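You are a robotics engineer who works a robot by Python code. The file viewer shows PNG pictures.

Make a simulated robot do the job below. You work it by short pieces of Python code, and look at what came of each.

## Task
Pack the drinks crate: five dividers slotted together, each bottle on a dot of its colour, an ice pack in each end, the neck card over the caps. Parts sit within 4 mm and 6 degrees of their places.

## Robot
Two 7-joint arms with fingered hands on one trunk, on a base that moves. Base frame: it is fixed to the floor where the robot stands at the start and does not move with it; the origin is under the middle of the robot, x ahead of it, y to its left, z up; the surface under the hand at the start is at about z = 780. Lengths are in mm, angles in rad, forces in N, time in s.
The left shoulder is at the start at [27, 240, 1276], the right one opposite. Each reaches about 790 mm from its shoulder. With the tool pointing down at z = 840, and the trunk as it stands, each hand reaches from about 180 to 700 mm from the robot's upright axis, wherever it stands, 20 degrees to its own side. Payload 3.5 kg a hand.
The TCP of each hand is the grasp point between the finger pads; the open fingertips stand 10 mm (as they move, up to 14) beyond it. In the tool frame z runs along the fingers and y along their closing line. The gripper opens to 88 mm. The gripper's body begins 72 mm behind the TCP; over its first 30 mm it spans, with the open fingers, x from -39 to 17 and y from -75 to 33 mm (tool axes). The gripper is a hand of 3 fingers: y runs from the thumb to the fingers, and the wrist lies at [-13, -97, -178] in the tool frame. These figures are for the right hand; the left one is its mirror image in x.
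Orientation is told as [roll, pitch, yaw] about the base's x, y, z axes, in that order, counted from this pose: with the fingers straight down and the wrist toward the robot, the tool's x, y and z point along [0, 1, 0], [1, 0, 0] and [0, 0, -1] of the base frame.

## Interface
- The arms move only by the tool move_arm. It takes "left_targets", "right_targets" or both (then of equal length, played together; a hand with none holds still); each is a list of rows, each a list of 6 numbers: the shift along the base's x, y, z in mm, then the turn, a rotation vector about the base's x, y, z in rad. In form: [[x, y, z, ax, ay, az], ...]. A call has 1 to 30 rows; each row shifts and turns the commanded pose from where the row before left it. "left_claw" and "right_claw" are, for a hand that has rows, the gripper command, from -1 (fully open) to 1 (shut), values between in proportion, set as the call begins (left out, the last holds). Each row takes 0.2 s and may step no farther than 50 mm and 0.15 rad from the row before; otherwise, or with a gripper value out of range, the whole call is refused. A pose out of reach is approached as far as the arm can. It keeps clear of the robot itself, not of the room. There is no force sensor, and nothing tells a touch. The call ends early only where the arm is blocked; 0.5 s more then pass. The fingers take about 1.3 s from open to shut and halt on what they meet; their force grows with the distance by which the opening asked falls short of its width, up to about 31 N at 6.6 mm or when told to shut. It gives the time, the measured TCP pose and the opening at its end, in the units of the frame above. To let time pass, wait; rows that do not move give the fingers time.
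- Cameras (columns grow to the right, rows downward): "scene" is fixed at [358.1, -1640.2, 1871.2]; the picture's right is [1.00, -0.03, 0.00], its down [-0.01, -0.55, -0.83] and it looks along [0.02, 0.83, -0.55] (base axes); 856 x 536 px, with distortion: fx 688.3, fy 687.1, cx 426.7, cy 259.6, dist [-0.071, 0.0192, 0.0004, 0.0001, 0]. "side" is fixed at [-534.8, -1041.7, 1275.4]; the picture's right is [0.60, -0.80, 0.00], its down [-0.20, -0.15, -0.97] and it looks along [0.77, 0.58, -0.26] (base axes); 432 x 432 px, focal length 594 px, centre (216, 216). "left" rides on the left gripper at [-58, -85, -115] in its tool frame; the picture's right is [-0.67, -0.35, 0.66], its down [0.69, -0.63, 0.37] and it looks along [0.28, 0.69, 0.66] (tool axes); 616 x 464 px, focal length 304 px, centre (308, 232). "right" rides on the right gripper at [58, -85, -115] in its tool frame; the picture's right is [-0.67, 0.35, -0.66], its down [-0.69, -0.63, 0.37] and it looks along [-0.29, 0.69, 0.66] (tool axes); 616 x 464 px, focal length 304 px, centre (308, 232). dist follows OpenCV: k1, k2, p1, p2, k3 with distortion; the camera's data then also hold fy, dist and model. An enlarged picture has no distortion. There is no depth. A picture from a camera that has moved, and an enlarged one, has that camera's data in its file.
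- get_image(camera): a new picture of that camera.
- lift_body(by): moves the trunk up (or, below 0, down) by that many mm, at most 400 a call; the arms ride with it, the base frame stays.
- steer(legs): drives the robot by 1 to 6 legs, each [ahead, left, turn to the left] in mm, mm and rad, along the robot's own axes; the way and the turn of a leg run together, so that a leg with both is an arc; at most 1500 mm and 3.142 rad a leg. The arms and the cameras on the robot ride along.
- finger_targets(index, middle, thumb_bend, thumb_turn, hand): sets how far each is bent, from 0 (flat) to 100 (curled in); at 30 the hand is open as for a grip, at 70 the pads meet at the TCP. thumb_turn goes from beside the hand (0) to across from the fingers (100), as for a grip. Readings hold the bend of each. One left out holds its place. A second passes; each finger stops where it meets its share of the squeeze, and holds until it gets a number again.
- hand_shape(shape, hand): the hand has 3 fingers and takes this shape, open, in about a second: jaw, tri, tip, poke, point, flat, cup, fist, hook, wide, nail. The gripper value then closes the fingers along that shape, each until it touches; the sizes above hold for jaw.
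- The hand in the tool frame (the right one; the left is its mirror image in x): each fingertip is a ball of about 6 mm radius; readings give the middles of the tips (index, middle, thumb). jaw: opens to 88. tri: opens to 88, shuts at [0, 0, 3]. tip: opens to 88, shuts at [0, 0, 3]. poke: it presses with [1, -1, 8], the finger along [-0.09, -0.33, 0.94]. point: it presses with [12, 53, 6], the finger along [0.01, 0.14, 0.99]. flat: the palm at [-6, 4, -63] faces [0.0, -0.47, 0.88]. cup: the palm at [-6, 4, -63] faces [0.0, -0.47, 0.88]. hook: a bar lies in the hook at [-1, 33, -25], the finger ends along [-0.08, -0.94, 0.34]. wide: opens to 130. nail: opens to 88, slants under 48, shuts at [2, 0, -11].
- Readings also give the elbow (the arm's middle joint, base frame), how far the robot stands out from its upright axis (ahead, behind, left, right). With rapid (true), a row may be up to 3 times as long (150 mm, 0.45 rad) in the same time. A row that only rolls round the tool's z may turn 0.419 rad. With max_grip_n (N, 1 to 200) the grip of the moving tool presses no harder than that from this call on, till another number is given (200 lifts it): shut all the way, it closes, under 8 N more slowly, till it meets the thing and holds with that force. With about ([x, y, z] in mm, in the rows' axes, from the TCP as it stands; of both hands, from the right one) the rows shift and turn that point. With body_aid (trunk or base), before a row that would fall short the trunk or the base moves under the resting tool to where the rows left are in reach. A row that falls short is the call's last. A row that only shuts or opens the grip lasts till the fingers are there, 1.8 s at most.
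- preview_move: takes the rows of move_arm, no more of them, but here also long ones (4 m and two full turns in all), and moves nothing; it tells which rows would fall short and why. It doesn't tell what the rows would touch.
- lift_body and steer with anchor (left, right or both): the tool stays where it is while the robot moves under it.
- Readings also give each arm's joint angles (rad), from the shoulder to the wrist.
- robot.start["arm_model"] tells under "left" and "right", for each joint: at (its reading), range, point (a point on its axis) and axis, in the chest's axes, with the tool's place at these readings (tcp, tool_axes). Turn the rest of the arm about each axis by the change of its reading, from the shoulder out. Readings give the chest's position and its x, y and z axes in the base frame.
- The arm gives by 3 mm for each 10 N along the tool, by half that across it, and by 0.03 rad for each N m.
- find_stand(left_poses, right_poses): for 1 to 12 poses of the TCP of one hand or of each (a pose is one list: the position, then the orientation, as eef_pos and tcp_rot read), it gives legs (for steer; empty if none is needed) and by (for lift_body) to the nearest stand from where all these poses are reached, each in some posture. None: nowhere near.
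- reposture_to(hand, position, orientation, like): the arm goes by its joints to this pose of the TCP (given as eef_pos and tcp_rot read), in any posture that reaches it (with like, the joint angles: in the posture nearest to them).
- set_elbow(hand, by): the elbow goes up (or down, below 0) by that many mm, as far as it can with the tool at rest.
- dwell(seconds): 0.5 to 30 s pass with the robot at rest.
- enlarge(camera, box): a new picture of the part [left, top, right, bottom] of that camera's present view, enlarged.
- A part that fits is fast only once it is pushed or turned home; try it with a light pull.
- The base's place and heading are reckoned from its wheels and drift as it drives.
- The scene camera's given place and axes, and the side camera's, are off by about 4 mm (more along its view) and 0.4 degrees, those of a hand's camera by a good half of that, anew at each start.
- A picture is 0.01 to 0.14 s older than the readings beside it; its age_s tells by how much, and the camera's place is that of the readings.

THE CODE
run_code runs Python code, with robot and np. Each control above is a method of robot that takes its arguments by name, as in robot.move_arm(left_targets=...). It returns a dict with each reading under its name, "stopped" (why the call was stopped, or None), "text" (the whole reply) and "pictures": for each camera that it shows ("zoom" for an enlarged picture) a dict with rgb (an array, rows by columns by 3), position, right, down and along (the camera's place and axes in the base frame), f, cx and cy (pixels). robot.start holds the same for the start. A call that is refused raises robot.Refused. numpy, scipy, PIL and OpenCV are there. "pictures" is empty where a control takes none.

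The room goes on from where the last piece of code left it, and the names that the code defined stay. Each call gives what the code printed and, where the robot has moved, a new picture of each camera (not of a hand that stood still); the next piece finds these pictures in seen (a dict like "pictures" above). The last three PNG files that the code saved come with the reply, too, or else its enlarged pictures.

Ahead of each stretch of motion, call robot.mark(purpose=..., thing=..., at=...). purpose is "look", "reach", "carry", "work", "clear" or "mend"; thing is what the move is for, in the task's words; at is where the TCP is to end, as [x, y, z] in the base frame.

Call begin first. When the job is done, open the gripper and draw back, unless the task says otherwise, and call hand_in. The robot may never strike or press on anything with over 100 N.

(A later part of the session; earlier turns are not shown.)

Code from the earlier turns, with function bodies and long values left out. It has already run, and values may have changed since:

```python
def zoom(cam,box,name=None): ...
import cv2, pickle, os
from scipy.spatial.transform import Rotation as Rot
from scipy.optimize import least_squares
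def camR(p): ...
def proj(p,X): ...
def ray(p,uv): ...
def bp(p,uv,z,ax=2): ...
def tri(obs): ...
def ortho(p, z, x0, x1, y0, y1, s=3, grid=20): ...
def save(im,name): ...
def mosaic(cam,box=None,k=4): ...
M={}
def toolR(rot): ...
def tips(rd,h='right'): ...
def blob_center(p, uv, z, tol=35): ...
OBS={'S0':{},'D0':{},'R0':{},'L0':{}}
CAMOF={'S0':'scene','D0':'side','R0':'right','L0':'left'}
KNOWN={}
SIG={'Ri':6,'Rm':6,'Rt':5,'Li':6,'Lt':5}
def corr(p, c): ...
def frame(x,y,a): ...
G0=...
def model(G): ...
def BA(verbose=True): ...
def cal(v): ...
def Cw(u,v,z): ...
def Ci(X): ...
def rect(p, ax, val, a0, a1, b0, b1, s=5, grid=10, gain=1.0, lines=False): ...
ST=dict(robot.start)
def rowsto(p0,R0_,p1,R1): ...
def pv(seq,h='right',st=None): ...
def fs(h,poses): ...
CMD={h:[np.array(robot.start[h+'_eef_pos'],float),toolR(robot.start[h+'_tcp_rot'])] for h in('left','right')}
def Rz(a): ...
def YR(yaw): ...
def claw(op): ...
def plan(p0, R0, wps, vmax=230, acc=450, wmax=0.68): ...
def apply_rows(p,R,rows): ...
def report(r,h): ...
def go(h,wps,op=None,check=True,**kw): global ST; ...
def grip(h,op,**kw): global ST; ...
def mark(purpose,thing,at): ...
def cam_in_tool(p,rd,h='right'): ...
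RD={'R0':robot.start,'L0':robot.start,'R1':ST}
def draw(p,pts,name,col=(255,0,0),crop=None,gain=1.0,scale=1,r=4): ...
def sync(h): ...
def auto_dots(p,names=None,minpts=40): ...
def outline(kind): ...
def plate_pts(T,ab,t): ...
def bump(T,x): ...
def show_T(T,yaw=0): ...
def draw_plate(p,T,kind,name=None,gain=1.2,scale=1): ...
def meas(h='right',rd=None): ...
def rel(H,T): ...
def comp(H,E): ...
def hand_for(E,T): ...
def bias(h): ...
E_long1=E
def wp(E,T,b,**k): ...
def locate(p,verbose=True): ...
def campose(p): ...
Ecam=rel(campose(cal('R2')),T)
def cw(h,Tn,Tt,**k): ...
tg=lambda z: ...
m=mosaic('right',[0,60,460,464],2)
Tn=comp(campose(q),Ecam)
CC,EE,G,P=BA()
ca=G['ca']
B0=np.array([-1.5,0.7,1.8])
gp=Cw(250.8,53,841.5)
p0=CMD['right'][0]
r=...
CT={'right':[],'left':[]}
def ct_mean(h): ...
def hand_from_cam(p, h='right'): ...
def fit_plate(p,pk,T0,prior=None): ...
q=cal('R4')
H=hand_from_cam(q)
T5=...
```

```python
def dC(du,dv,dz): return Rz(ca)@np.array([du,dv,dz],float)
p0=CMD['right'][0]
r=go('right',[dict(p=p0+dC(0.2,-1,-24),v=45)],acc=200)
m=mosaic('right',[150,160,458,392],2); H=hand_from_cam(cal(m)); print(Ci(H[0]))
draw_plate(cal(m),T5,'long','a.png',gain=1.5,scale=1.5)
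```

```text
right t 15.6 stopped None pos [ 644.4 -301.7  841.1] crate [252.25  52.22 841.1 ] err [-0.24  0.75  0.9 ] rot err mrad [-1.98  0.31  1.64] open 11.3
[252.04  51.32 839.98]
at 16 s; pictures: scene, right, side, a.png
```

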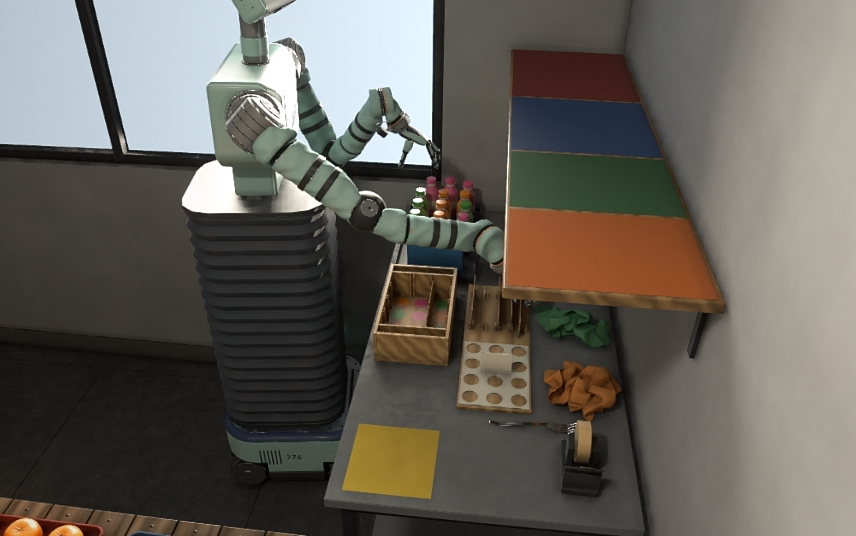

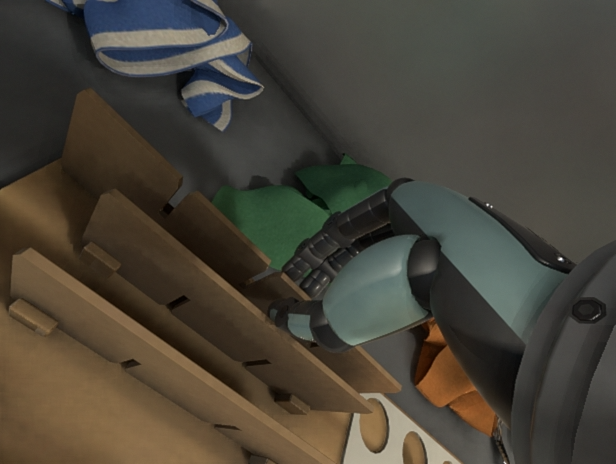

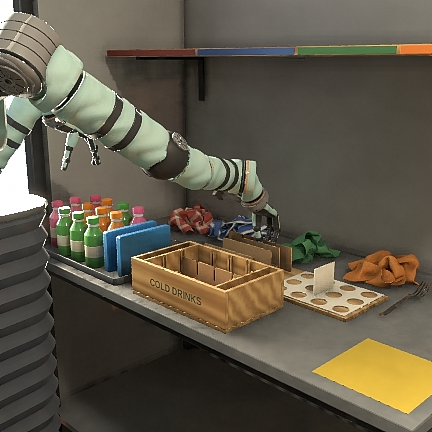

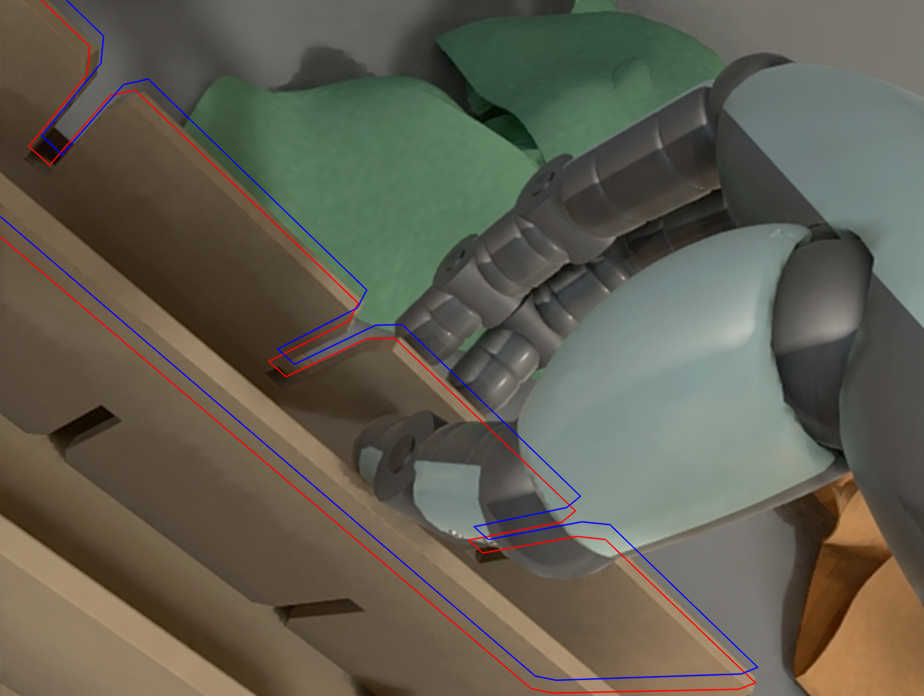

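```python
r=go('right',[dict(p=CMD['right'][0]+dC(-1.6,0,0),v=15)],op=0); print(r['right_fingertips'])
if r['right_opening']>1: r=grip('right',0)
mark('carry','second long divider',Cw(-26.5,-17,840))
p0=CMD['right'][0]; E=E_long1
r=go('right',[dict(p=p0+[0,0,22],v=70,r=5),dict(p=p0+[0,0,100],r=35),wp(E,[Cw(-26.6,0,890),Rz(ca)],B0,r=20),wp(E,[Cw(-26.6,0,869),Rz(ca)],B0,v=45)])
print(r['right_fingertips'],r['right_elbow'])
m=mosaic('right',[0,60,460,464],3); q=locate(m); M['R5']=m; CAMOF['R5']='right'; RD['R5']=ST; CT['right'].append(rel(meas(),campose(m)))
Tn=comp(campose(q),Ecam); show_T(Tn)
save(q['rgb'],'a.png')
zs=cal(zoom('scene',[360,255,503,345])|{'cam':'scene'}); draw_plate(zs,Tn,'long','b.png',scale=1.5)
```

```text
right t 16.2 stopped None pos [ 642.5 -302.8  840.6] crate [250.51  50.87 840.6 ] err [-0.55 -0.57  0.4 ] rot err mrad [-1.14 -0.83  1.64] open 0.2
[[4.9, 5.4, 3.4], [-8.5, 6.4, 4.2], [0.0, -7.1, 3.0]]
right t 19.0 stopped None pos [ 353.9 -333.2  918.8] crate [-31.29 -18.41 918.8 ] err [-5.12 -0.09  1.34] rot err mrad [-0.5   0.93 -6.47] open 0.0
[[5.2, 4.2, 3.4], [-10.8, 4.6, 3.0], [0.8, -4.2, 1.4]] [-20.8, -446.7, 1057.3]
dots 8 shift [-0.1   0.22  0.38] mrad [-0.36 -0.72  0.56] rms 0.55
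bottom middle (crate axes) [-29.91  -2.05 868.59] turn about u,v,z (deg) [-0.17  0.11 -0.35]
at 19 s; pictures: scene, right, side, a.png, b.png
```

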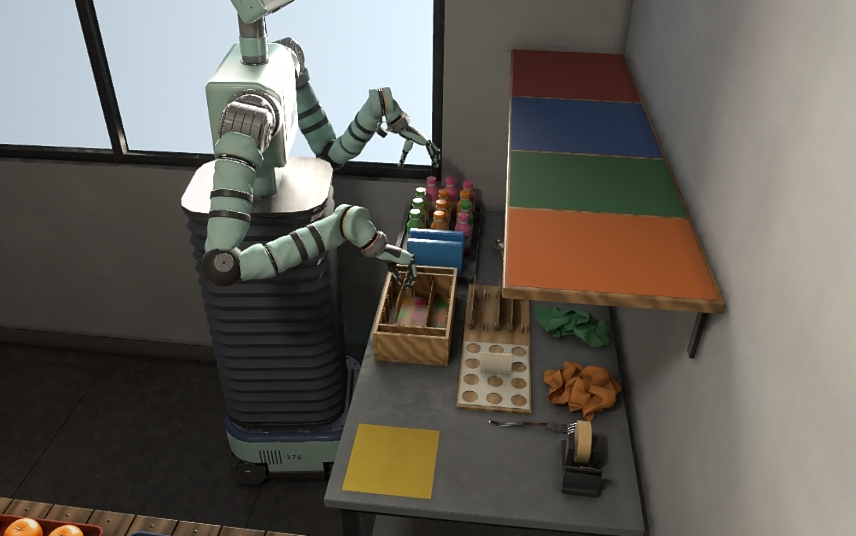

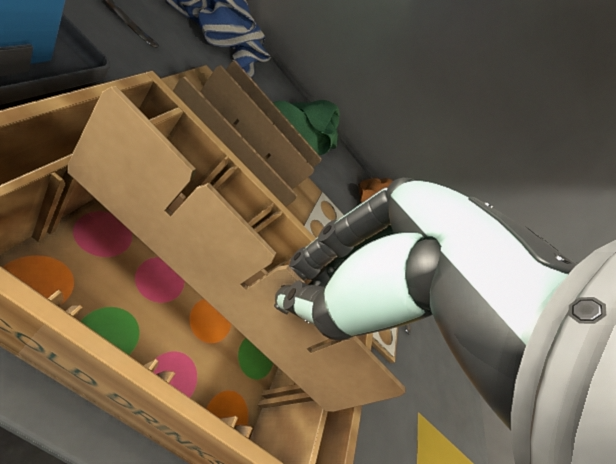

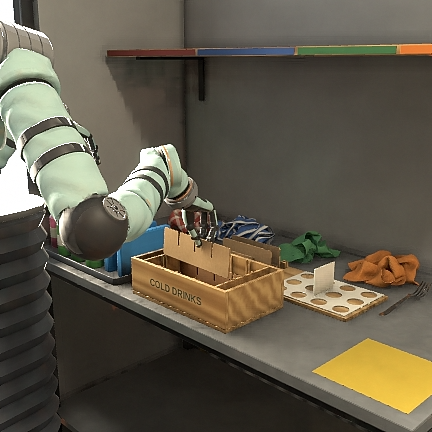

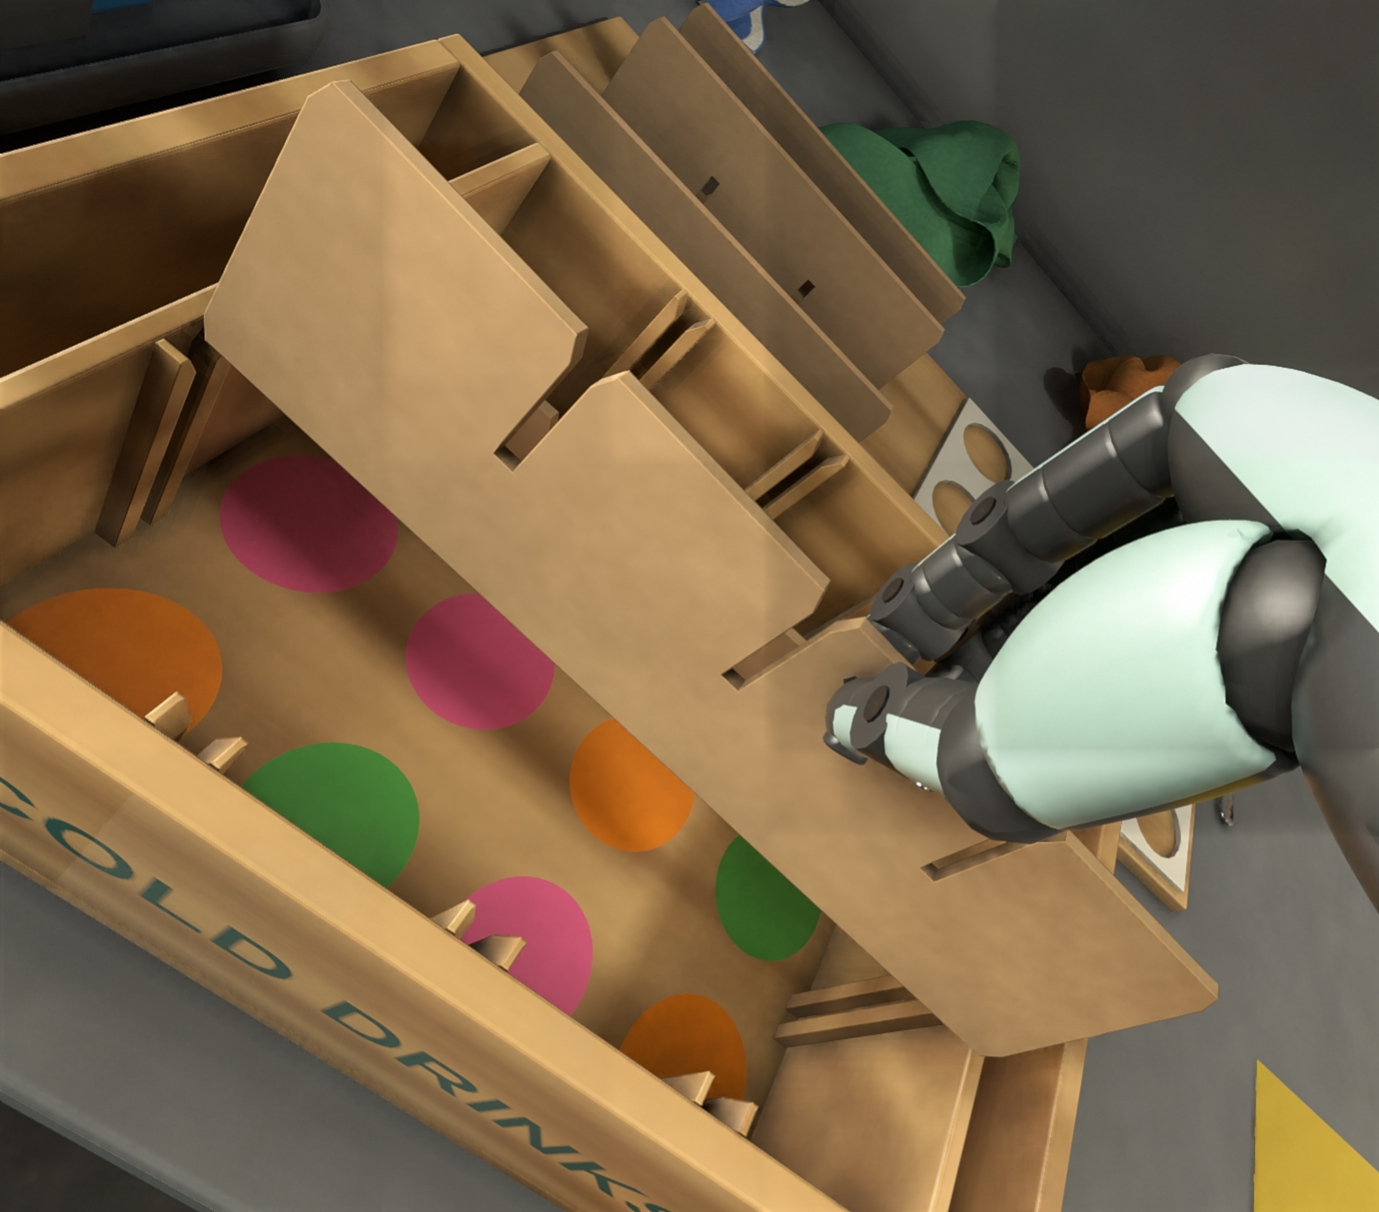

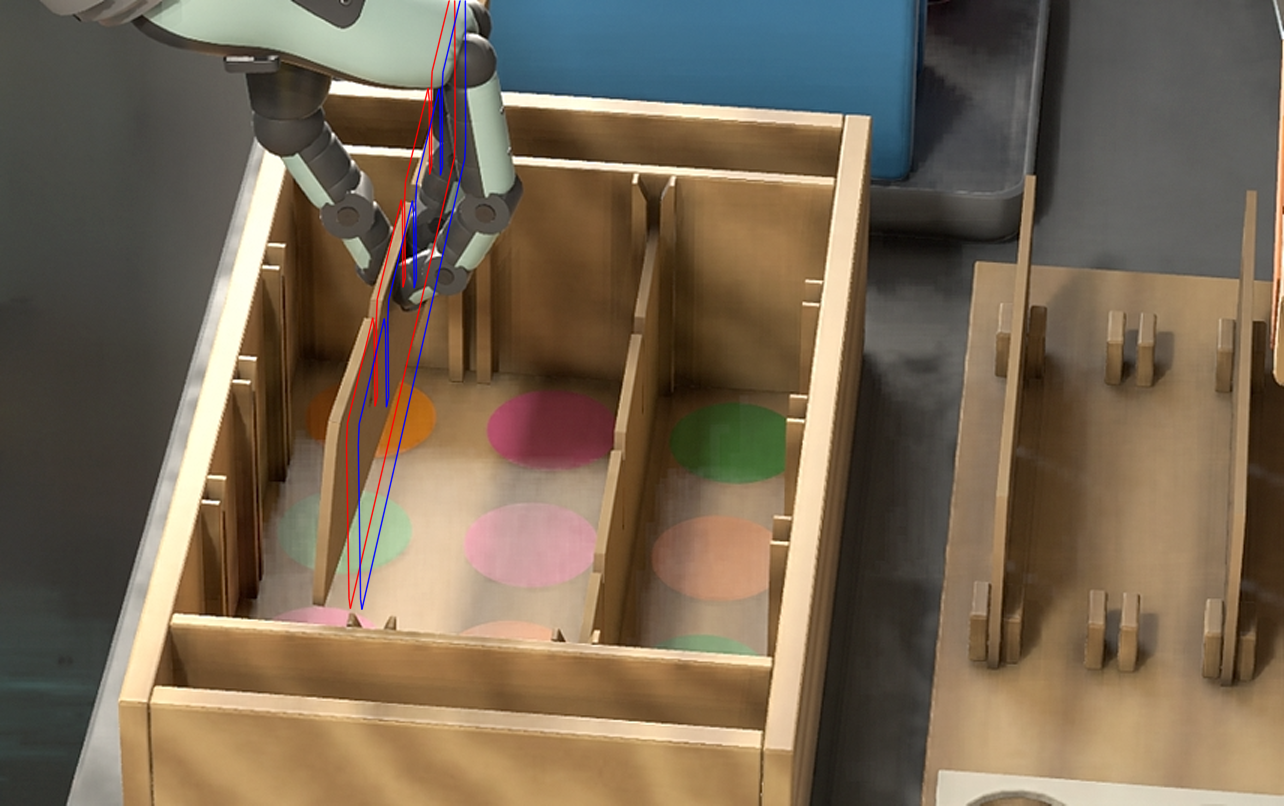

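```python
pk=[((102,60),(331,85)),((104,55),(309,97)),((104,5),(204,316)),((102,0),(206,340)),((55.1,30),(494,452)),((50.9,30),(515,470)),((57.1,60),(575,335)),((48.9,60),(613,379)),((2.1,30),(722,674)),((-2.1,30),(739,690)),((-50.9,30),(920,867)),((-55.1,30),(934,881)),((-102,0),(983,1055)),((-104,5),(1004,1057)),((-104,55),(1202,1010)),((-102,60),(1217,998))]
Tn=fit_plate(q,pk,Tn); show_T(Tn); Ecam=rel(campose(q),Tn); print(rel(hand_from_cam(q),Tn))
draw_plate(zs,Tn,'long','b.png',scale=1.5)
```

```text
res px [ 0. -1. -2.  1.  1. -1.  0.  2. -0.  0. -2.  1.  0.  0.  3. -1. -0. -0. -0. -0.  0. -1.  1. -1. -3.  0. -1. -0. -0.  0.  2.  0.]
bottom middle (crate axes) [-33.46  -1.67 867.09] turn about u,v,z (deg) [-0.53  5.08 -3.85]
[array([16.63, -7.37, 51.79]), array([[-0.08,  1.  ,  0.02],
       [ 0.98,  0.07,  0.18],
       [ 0.18,  0.03, -0.98]])]
at 19 s; pictures: b.png
```

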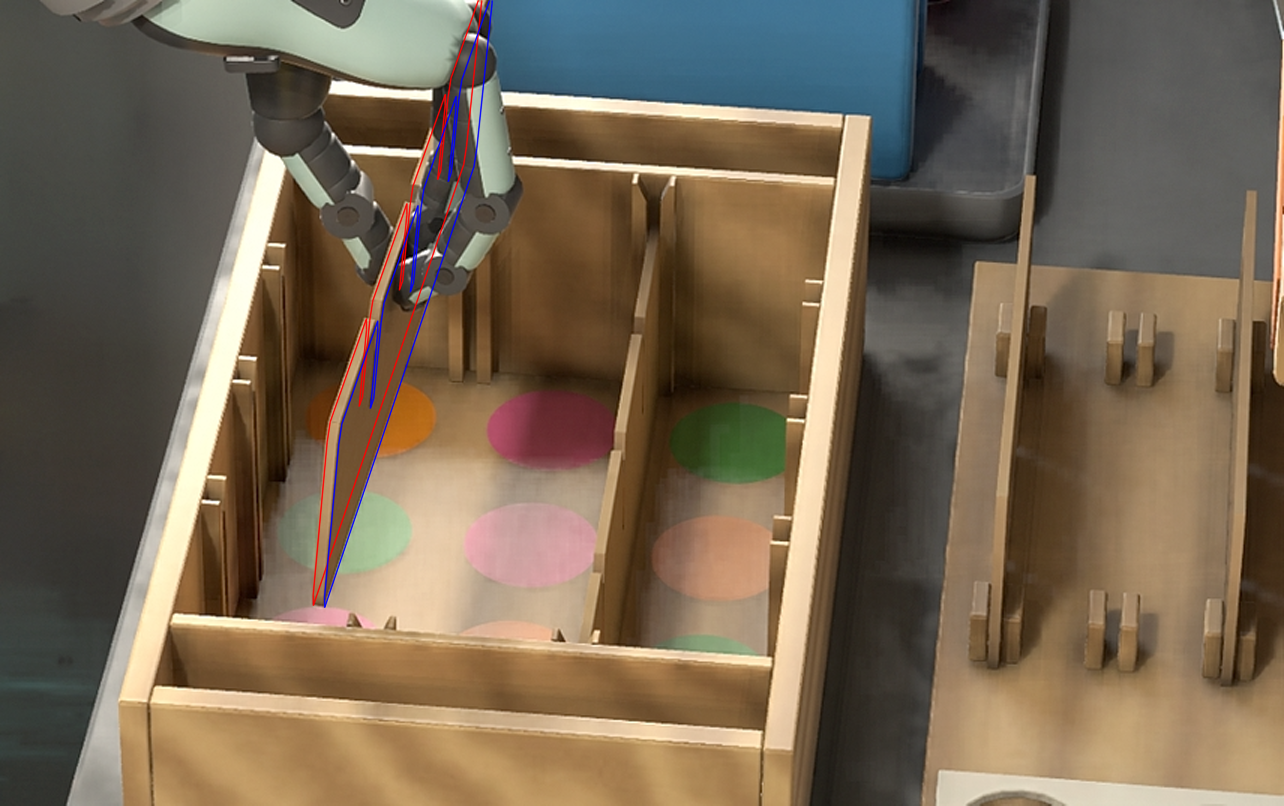

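```python
tg=lambda z,du=0,dv=0:[Cw(-26.6+du,dv,z),Rz(ca)]
r=go('right',[cw('right',Tn,tg(866,-2),v=40)],acc=150)
def look(kind,box,k=2):
    global q,Tn
    m=mosaic('right',[0,60,460,464],k); q=locate(m); Tn=comp(campose(q),Ecam)
    draw_plate(q,Tn,kind,'a.png',scale=3/k); draw_plate(cal(zoom('scene',box)|{'cam':'scene'}),Tn,kind,'b.png',scale=1.5)
look('long',[360,255,503,345]); show_T(Tn)
```

```text
right t 20.5 stopped None pos [ 357.9 -331.2  918.9] crate [-27.6  -15.89 918.9 ] err [-2.77  0.55  2.19] rot err mrad [ 1.26  0.71 -2.73] open 0.0
dots 5 shift [ 0.32 -1.49  0.16] mrad [-3.92 -0.63 -1.49] rms 1.5
bottom middle (crate axes) [-27.04   0.53 866.49] turn about u,v,z (deg) [0.04 0.22 0.09]
at 21 s; pictures: scene, right, side, a.png, b.png
```

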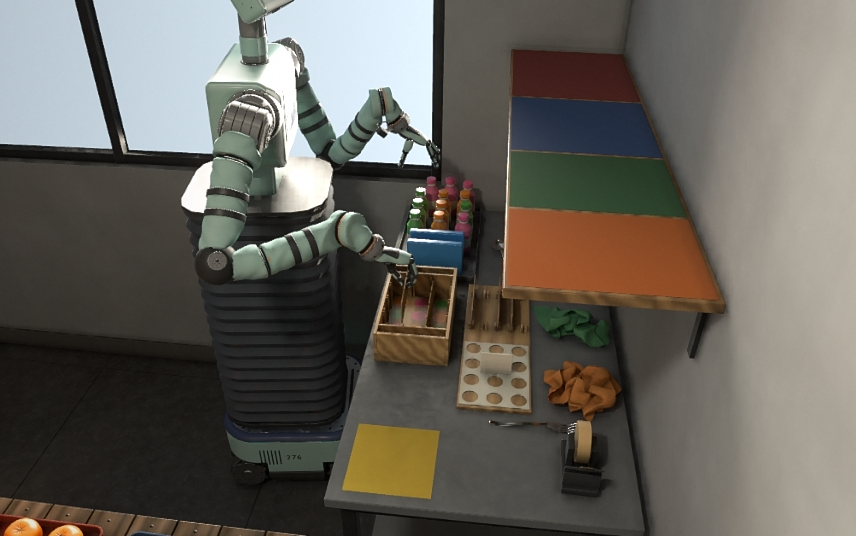

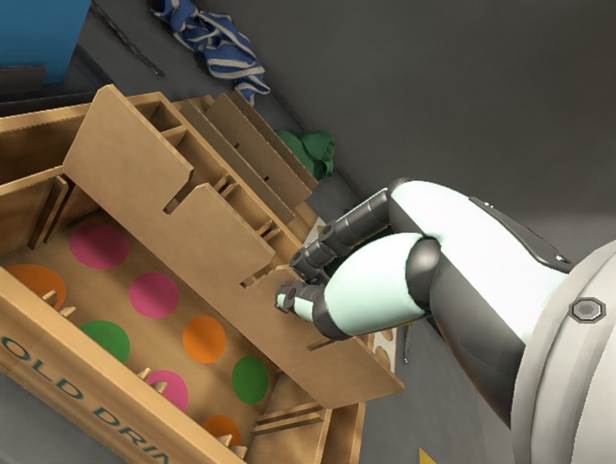

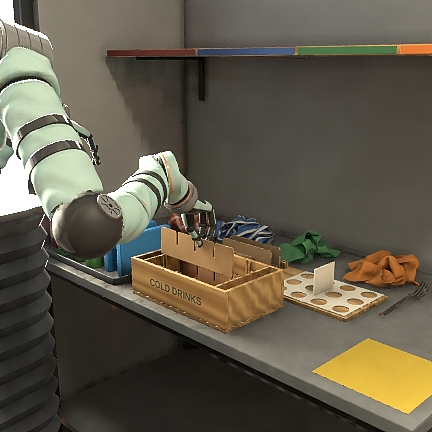

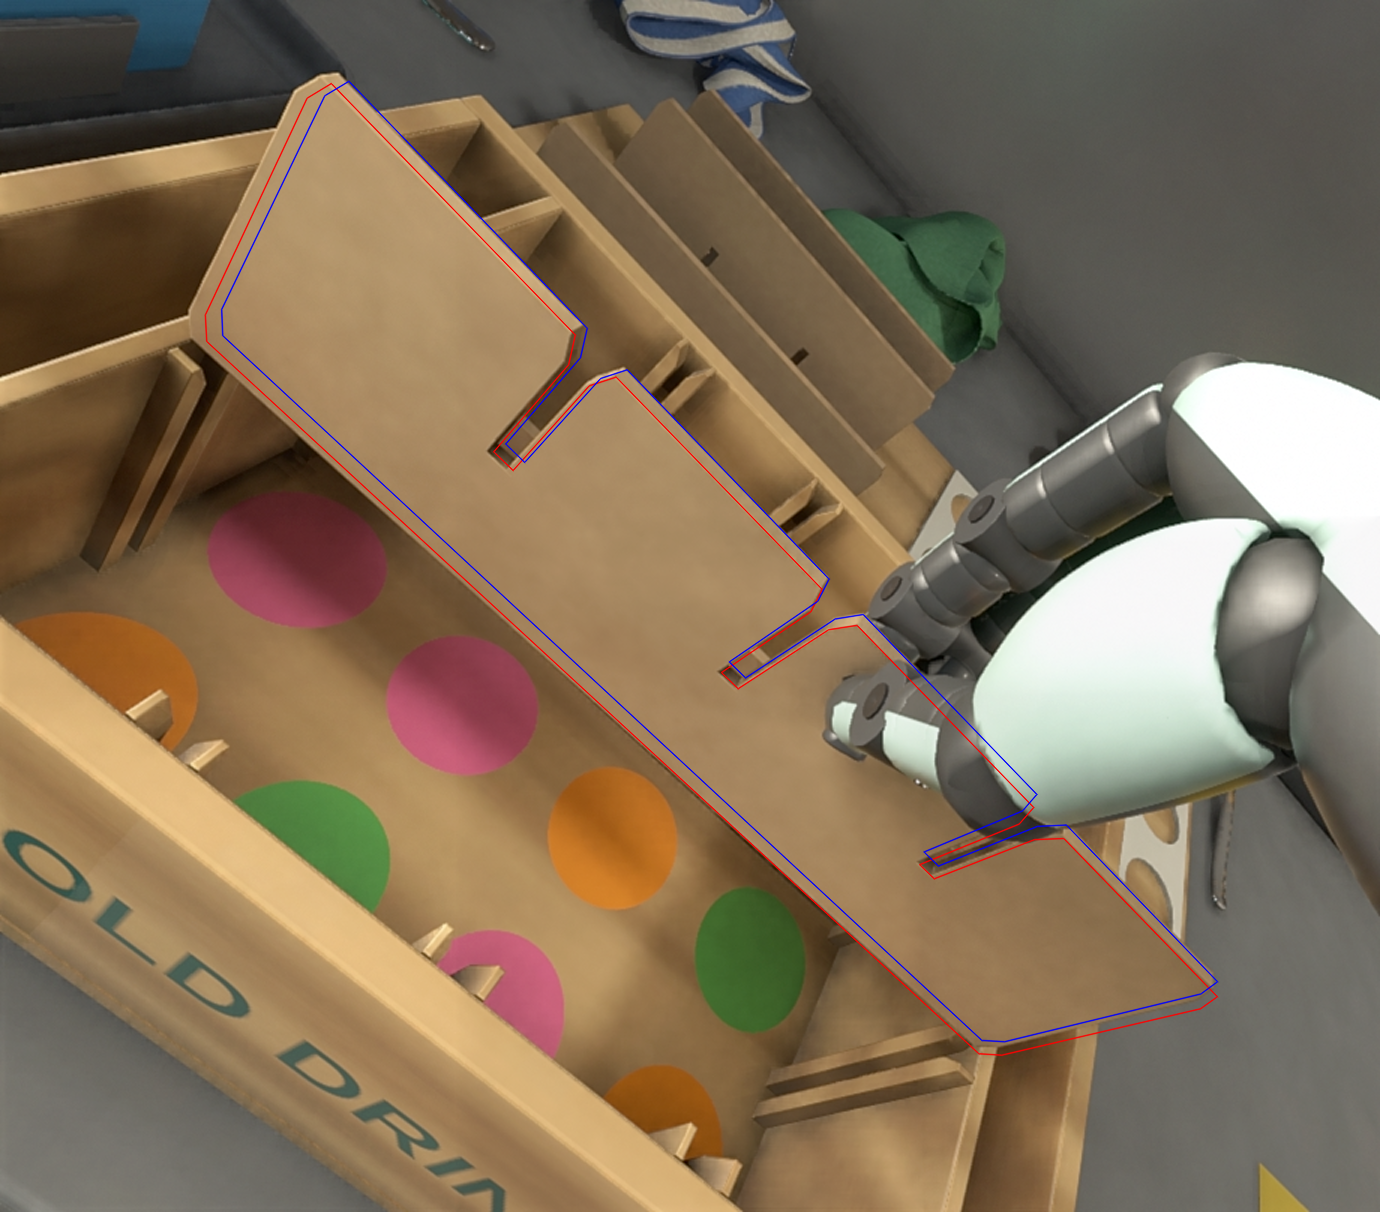

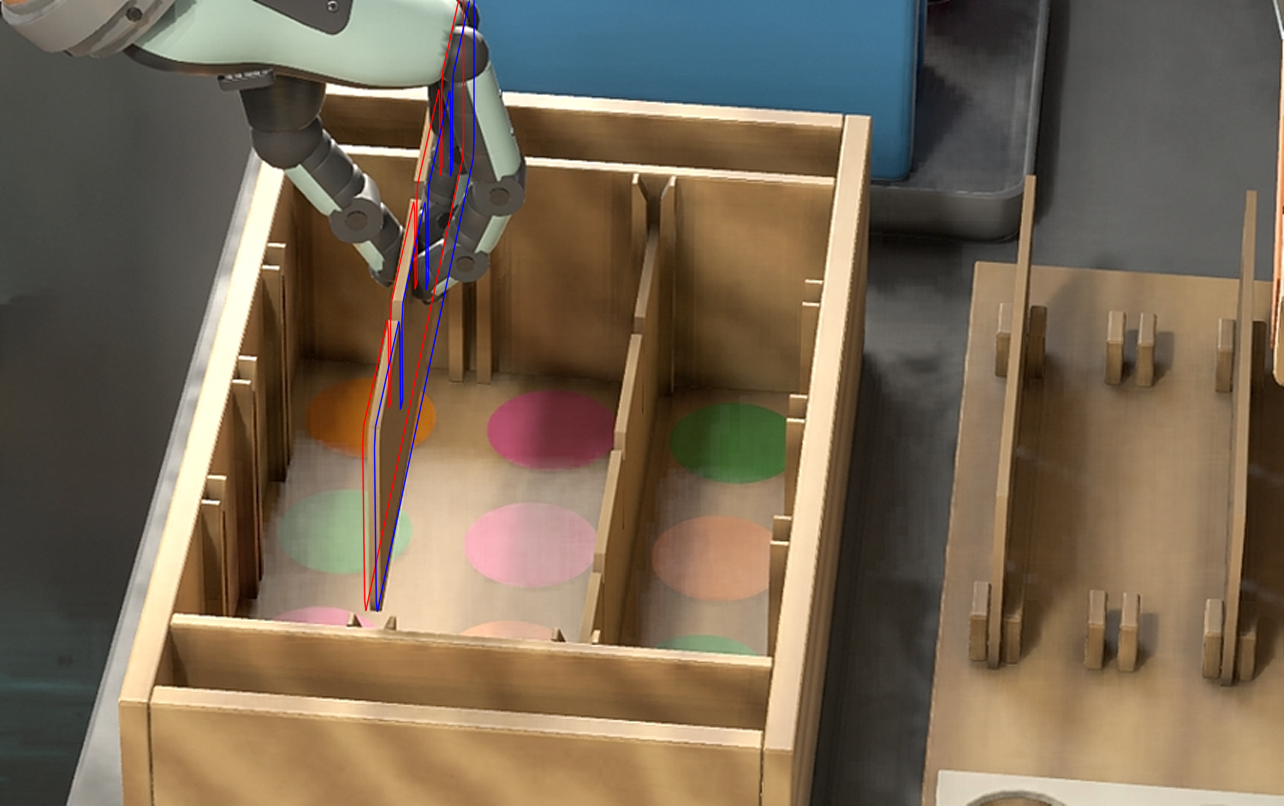

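```python
def edge_search(p,img,X,D,w):
    # X points, D edge directions (3D). Returns found pixel, normal, strength
    a=proj(p,X); b=proj(p,X+0.5*D); t=b-a; t/=np.linalg.norm(t,axis=1,keepdims=True); n=np.stack([-t[:,1],t[:,0]],1)
    ss=np.arange(-w-2,w+2.01,0.5); acc=0
    for o in(-2,-1,0,1,2):
        uv=(a[:,None]+o*t[:,None]+ss[None,:,None]*n[:,None]).astype(np.float32)
        acc=acc+cv2.remap(img,uv[...,0],uv[...,1],cv2.INTER_LINEAR,borderMode=cv2.BORDER_REPLICATE)/5
    g=np.linalg.norm(acc[:,4:]-acc[:,:-4],axis=2); s2=ss[2:-2]
    sc=np.minimum(g,60)**0.5*np.exp(-0.5*(s2/(0.9*w))**2)*(g>=np.maximum(np.roll(g,1,1),np.roll(g,-1,1)))
    i=sc.argmax(1); Hh,Ww=img.shape[:2]
    ok=(a[:,0]>w)&(a[:,1]>w)&(a[:,0]<Ww-w)&(a[:,1]<Hh-w)&(g[np.arange(len(i)),i]>5)
    return a+s2[i][:,None]*n,n,ok
def auto_plate(p,T,kind,ws=(22,14,8,4,3)):
    img=cv2.GaussianBlur(p['rgb'].astype(np.float32),(0,0),0.8); O=outline(kind); k=p['f']/912
    for w in ws:
        c=T[1].T@(p['position']-T[0]); L=[];D=[];I=[]
        for A,B in zip(O,np.roll(O,-1,0)):
            l=np.linalg.norm(B-A); d=(B-A)/l; nrm=np.array([d[1],-d[0]])
            if l<4.5: continue
            vis=(c[1:]-A)@nrm>0; inslot=abs(d[1])>0.5 and abs(A[0])<O[:,0].max()-5
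            if inslot and vis: continue
            for s in np.arange(1.5,l-1,1.5 if l<70 else 3):
                ab=A+d*s; L.append([1.5 if vis else -1.5,ab[0],ab[1]]); D.append([0,d[0],d[1]]); I.append([-1.5,*(ab-3*nrm)])
        L,D,I=map(np.array,(L,D,I))
        uv,n,ok=edge_search(p,img,T[0]+L@T[1].T,D@T[1].T,w*k)
        ins=proj(p,T[0]+I@T[1].T).astype(np.float32); col=cv2.remap(img,ins[None,:,0],ins[None,:,1],cv2.INTER_LINEAR)[0]
        ok&=(col[:,0]>1.25*col[:,2])&(col[:,0]>col[:,1])
        def f(x):
            T2=bump(T,x); return np.r_[((proj(p,T2[0]+L[ok]@T2[1].T)-uv[ok])*n[ok]).sum(1)/k,x/np.array([5,5,5,.1,.1,.1])]
        s=least_squares(f,np.zeros(6),x_scale=[1,1,1,.01,.01,.01],loss='cauchy',f_scale=max(0.7,w/5)); T=bump(T,s.x)
    print('edge fit: n',ok.sum(),'inliers',(np.abs(s.fun[:-6])<1.2).sum(),'med',np.median(np.abs(s.fun[:-6])).round(2))
    return T
m=mosaic('right',[0,60,460,464],3); q=locate(m)
Tn=auto_plate(q,comp(campose(q),Ecam),'long'); show_T(Tn); Ecam=rel(campose(q),Tn)
draw_plate(q,Tn,'long','a.png'); draw_plate(cal(zoom('scene',[360,255,503,345])|{'cam':'scene'}),Tn,'long','b.png',scale=1.5)
```

```text
dots 6 shift [-0.33 -1.74  0.25] mrad [-1.71 -0.71 -0.77] rms 1.01
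edge fit: n 274 inliers 266 med 0.04
bottom middle (crate axes) [-27.95   1.51 867.02] turn about u,v,z (deg) [0.72 0.4  1.22]
at 21 s; pictures: a.png, b.png
```

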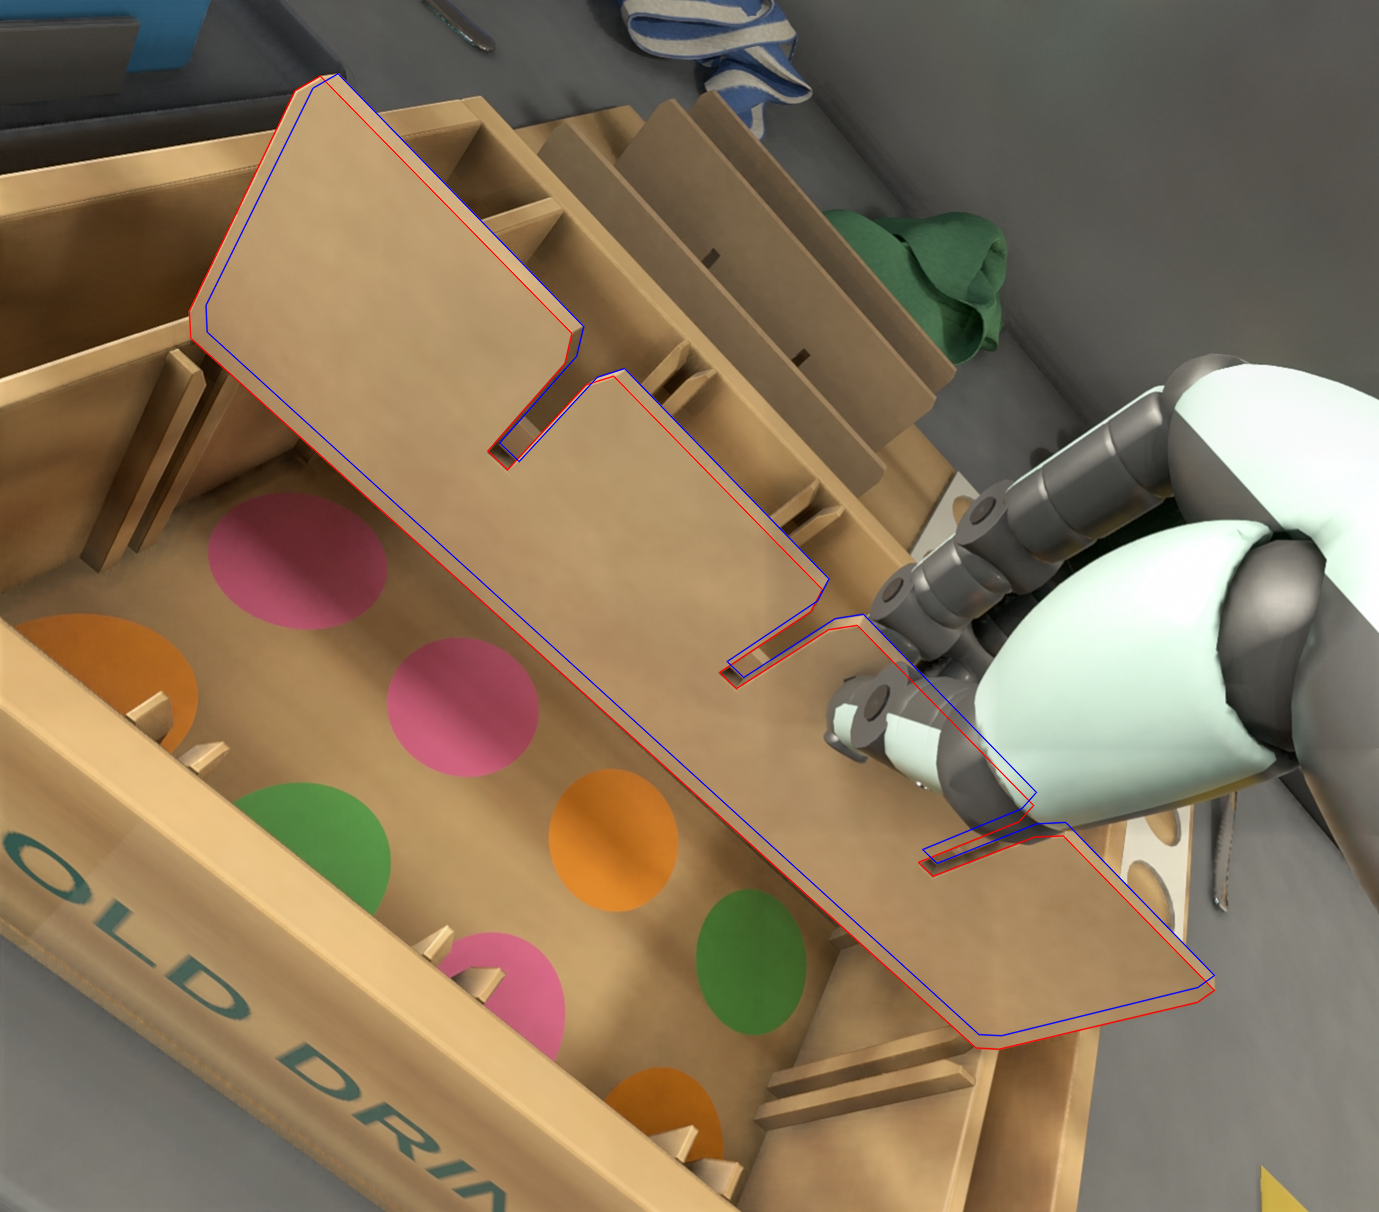

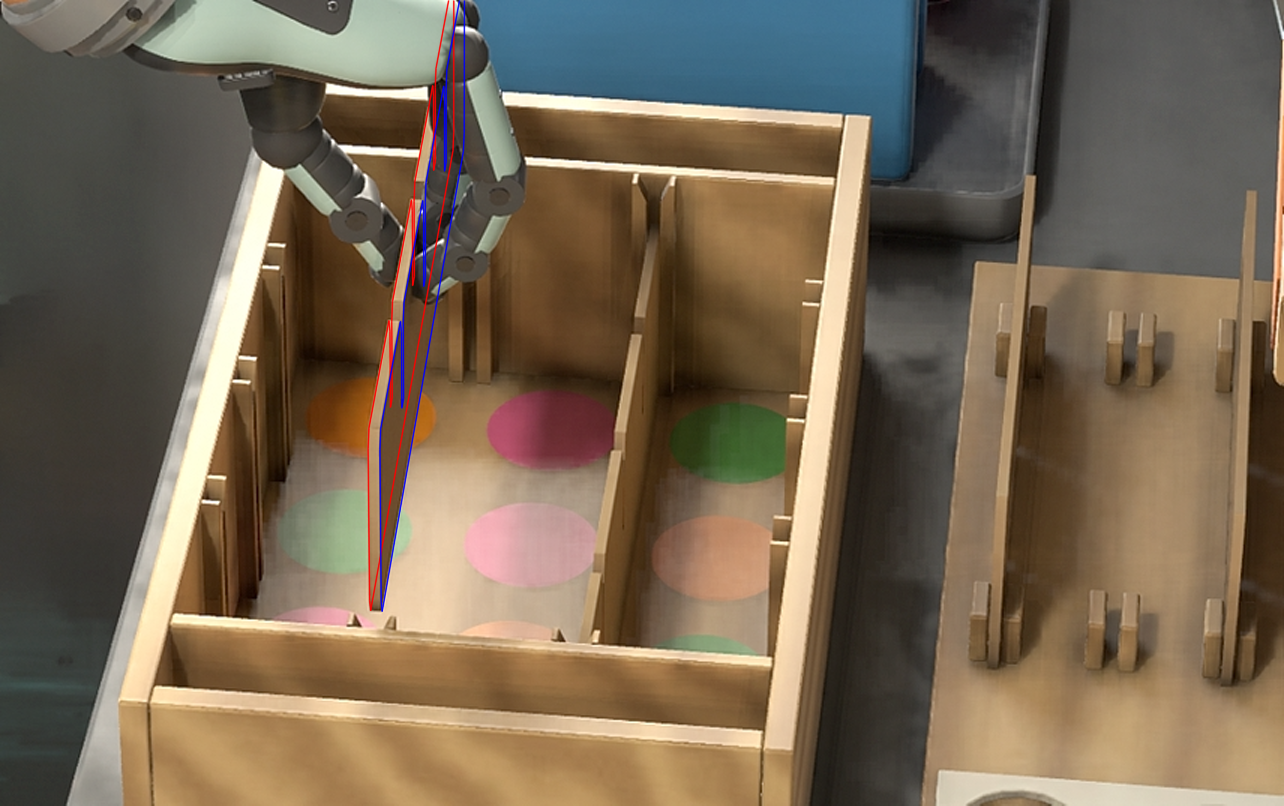

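```python
def BA(verbose=True):
    cams=['scene','side','right','left']; views=[v for v in OBS if CAMOF[v] in('right','left')]
    gk=list(G0); P0=model(G0)
    free=sorted({n for v in OBS for n in OBS[v] if n not in P0 and n not in KNOWN and sum(n in OBS[w] for w in OBS)>1})
    x0=np.concatenate([np.zeros(24+6*len(views)),[G0[k] for k in gk]]+[tri([(M[v],OBS[v][n]) for v in OBS if n in OBS[v]])[0] for n in free])
    def un(x):
        c={k:x[6*i:6*i+6] for i,k in enumerate(cams)}; o=24
        e={v:x[o+6*i:o+6*i+6] for i,v in enumerate(views)}; o+=6*len(views)
        G=dict(zip(gk,x[o:o+len(gk)])); o+=len(gk)
        P=model(G); P.update(KNOWN); P.update({n:x[o+3*i:o+3*i+3] for i,n in enumerate(free)})
        return c,e,G,P
    def res(x,rep=False):
        c,e,G,P=un(x); r=[]
        for k in cams:
            s=[4,4,8,.007,.007,.007] if k in('scene','side') else [2.2,2.2,3,.004,.004,.004]
            r.append(c[k]/s)
        for v in views: r.append(e[v]/np.array([.6,.6,.6,.0015,.0015,.0015]))
        for v in OBS:
            q=corr(M[v],c[CAMOF[v]]+e.get(v,0)); ns=[n for n in OBS[v] if n in P]
            d=proj(q,np.array([P[n] for n in ns]))-np.array([OBS[v][n] for n in ns])
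            sg=np.array([SIG.get(n,0.5 if n[0]=='d' else 1.5) for n in ns])
            r.append((d/sg[:,None]).ravel())
            if rep: print(v,np.sqrt((d**2).mean()).round(2),end='; ')
        r.append([(P[n][2]-G['zcap'])/0.3 for n in free if n[0]=='b' and n[1].isdigit()])
        r.append([(P[n][2]-G['zv'])/0.7 for n in free if n[0]=='v'])
        r.append([(G['zb']-780)/3,(G['p']-53)/0.01])
        return np.concatenate(r)
    s=least_squares(res,x0,x_scale='jac',loss='soft_l1',f_scale=2)
    c,e,G,P=un(s.x)
    if verbose:
        res(s.x,True); print()
        for i,k in enumerate(cams): print(k,c[k][:3],np.degrees(c[k][3:]))
        print({k:round(float(G[k]),3) for i,k in enumerate(gk)})
    return c,e,G,P
OBS['R5']=auto_dots(cal('R5')); OBS['R5']['cBL']=(461,35)
CC,EE,G,P=BA(); ca=G['ca']
q=locate(m); Tn=comp(campose(q),Ecam); show_T(Tn)
tg=lambda z,du=0,dv=0:[Cw(-26.5+du,dv,z),Rz(ca)]
r=go('right',[cw('right',Tn,tg(865.5,-0.5),v=12,r=1),cw('right',Tn,tg(852,-0.5),v=25)],acc=150)
def look(kind,box,k=3,yaw=0):
    global q,Tn,Ecam,m
    m=mosaic('right',[0,60,460,464],k); q=locate(m); Tn=auto_plate(q,comp(campose(q),Ecam),kind); Ecam=rel(campose(q),Tn); show_T(Tn,yaw)
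    draw_plate(q,Tn,kind,'a.png',scale=3/k); draw_plate(cal(zoom('scene',box)|{'cam':'scene'}),Tn,kind,'b.png',scale=1.5)
look('long',[360,255,503,345])
```

```text
S0 0.94; D0 0.83; R0 1.1; L0 0.96; R1 0.8; S1 1.94; D1 0.58; R2 0.21; R3 0.12; R5 0.33; 
scene [ 2.84  0.49 -3.49] [-0.63  0.4  -0.26]
side [ 2.35  1.01 -0.32] [ 0.1  -0.05 -0.01]
right [-0.3  -2.4  -1.21] [ 0.11  0.21 -0.27]
left [-0.26  3.58  2.15] [-0.14 -0.05  0.29]
{'cx': 387.585, 'cy': -318.905, 'ca': -0.137, 'p': 53.001, 'zf': 789.05, 'zt': 863.408, 'zb': 781.881, 'hw': 85.664, 'hl': 140.78, 'kx': 559.086, 'ky': -506.108, 'ka': -0.139, 'kz': 791.664, 'kw': 75.656, 'kl': 102.563, 'zcap': 908.449, 'zv': 848.131}
dots 6 shift [ 0.07 -1.67  0.24] mrad [-2.13 -0.55 -0.84] rms 0.83
bottom middle (crate axes) [-27.46   1.39 866.92] turn about u,v,z (deg) [0.73 0.41 1.21]
right t 22.0 stopped None pos [ 357.7 -332.   904.6] crate [-27.82 -17.05 904.6 ] err [-2.6   0.5   2.57] rot err mrad [ 3.83  1.77 -1.55] open 0.0
dots 4 shift [-0.03 -0.66  0.26] mrad [-0.11  0.35  0.07] rms 0.18
edge fit: n 274 inliers 261 med 0.46
bottom middle (crate axes) [-26.92   0.34 851.75] turn about u,v,z (deg) [-0.27 -0.2   0.02]
at 22 s; pictures: scene, right, side, a.png, b.png
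```

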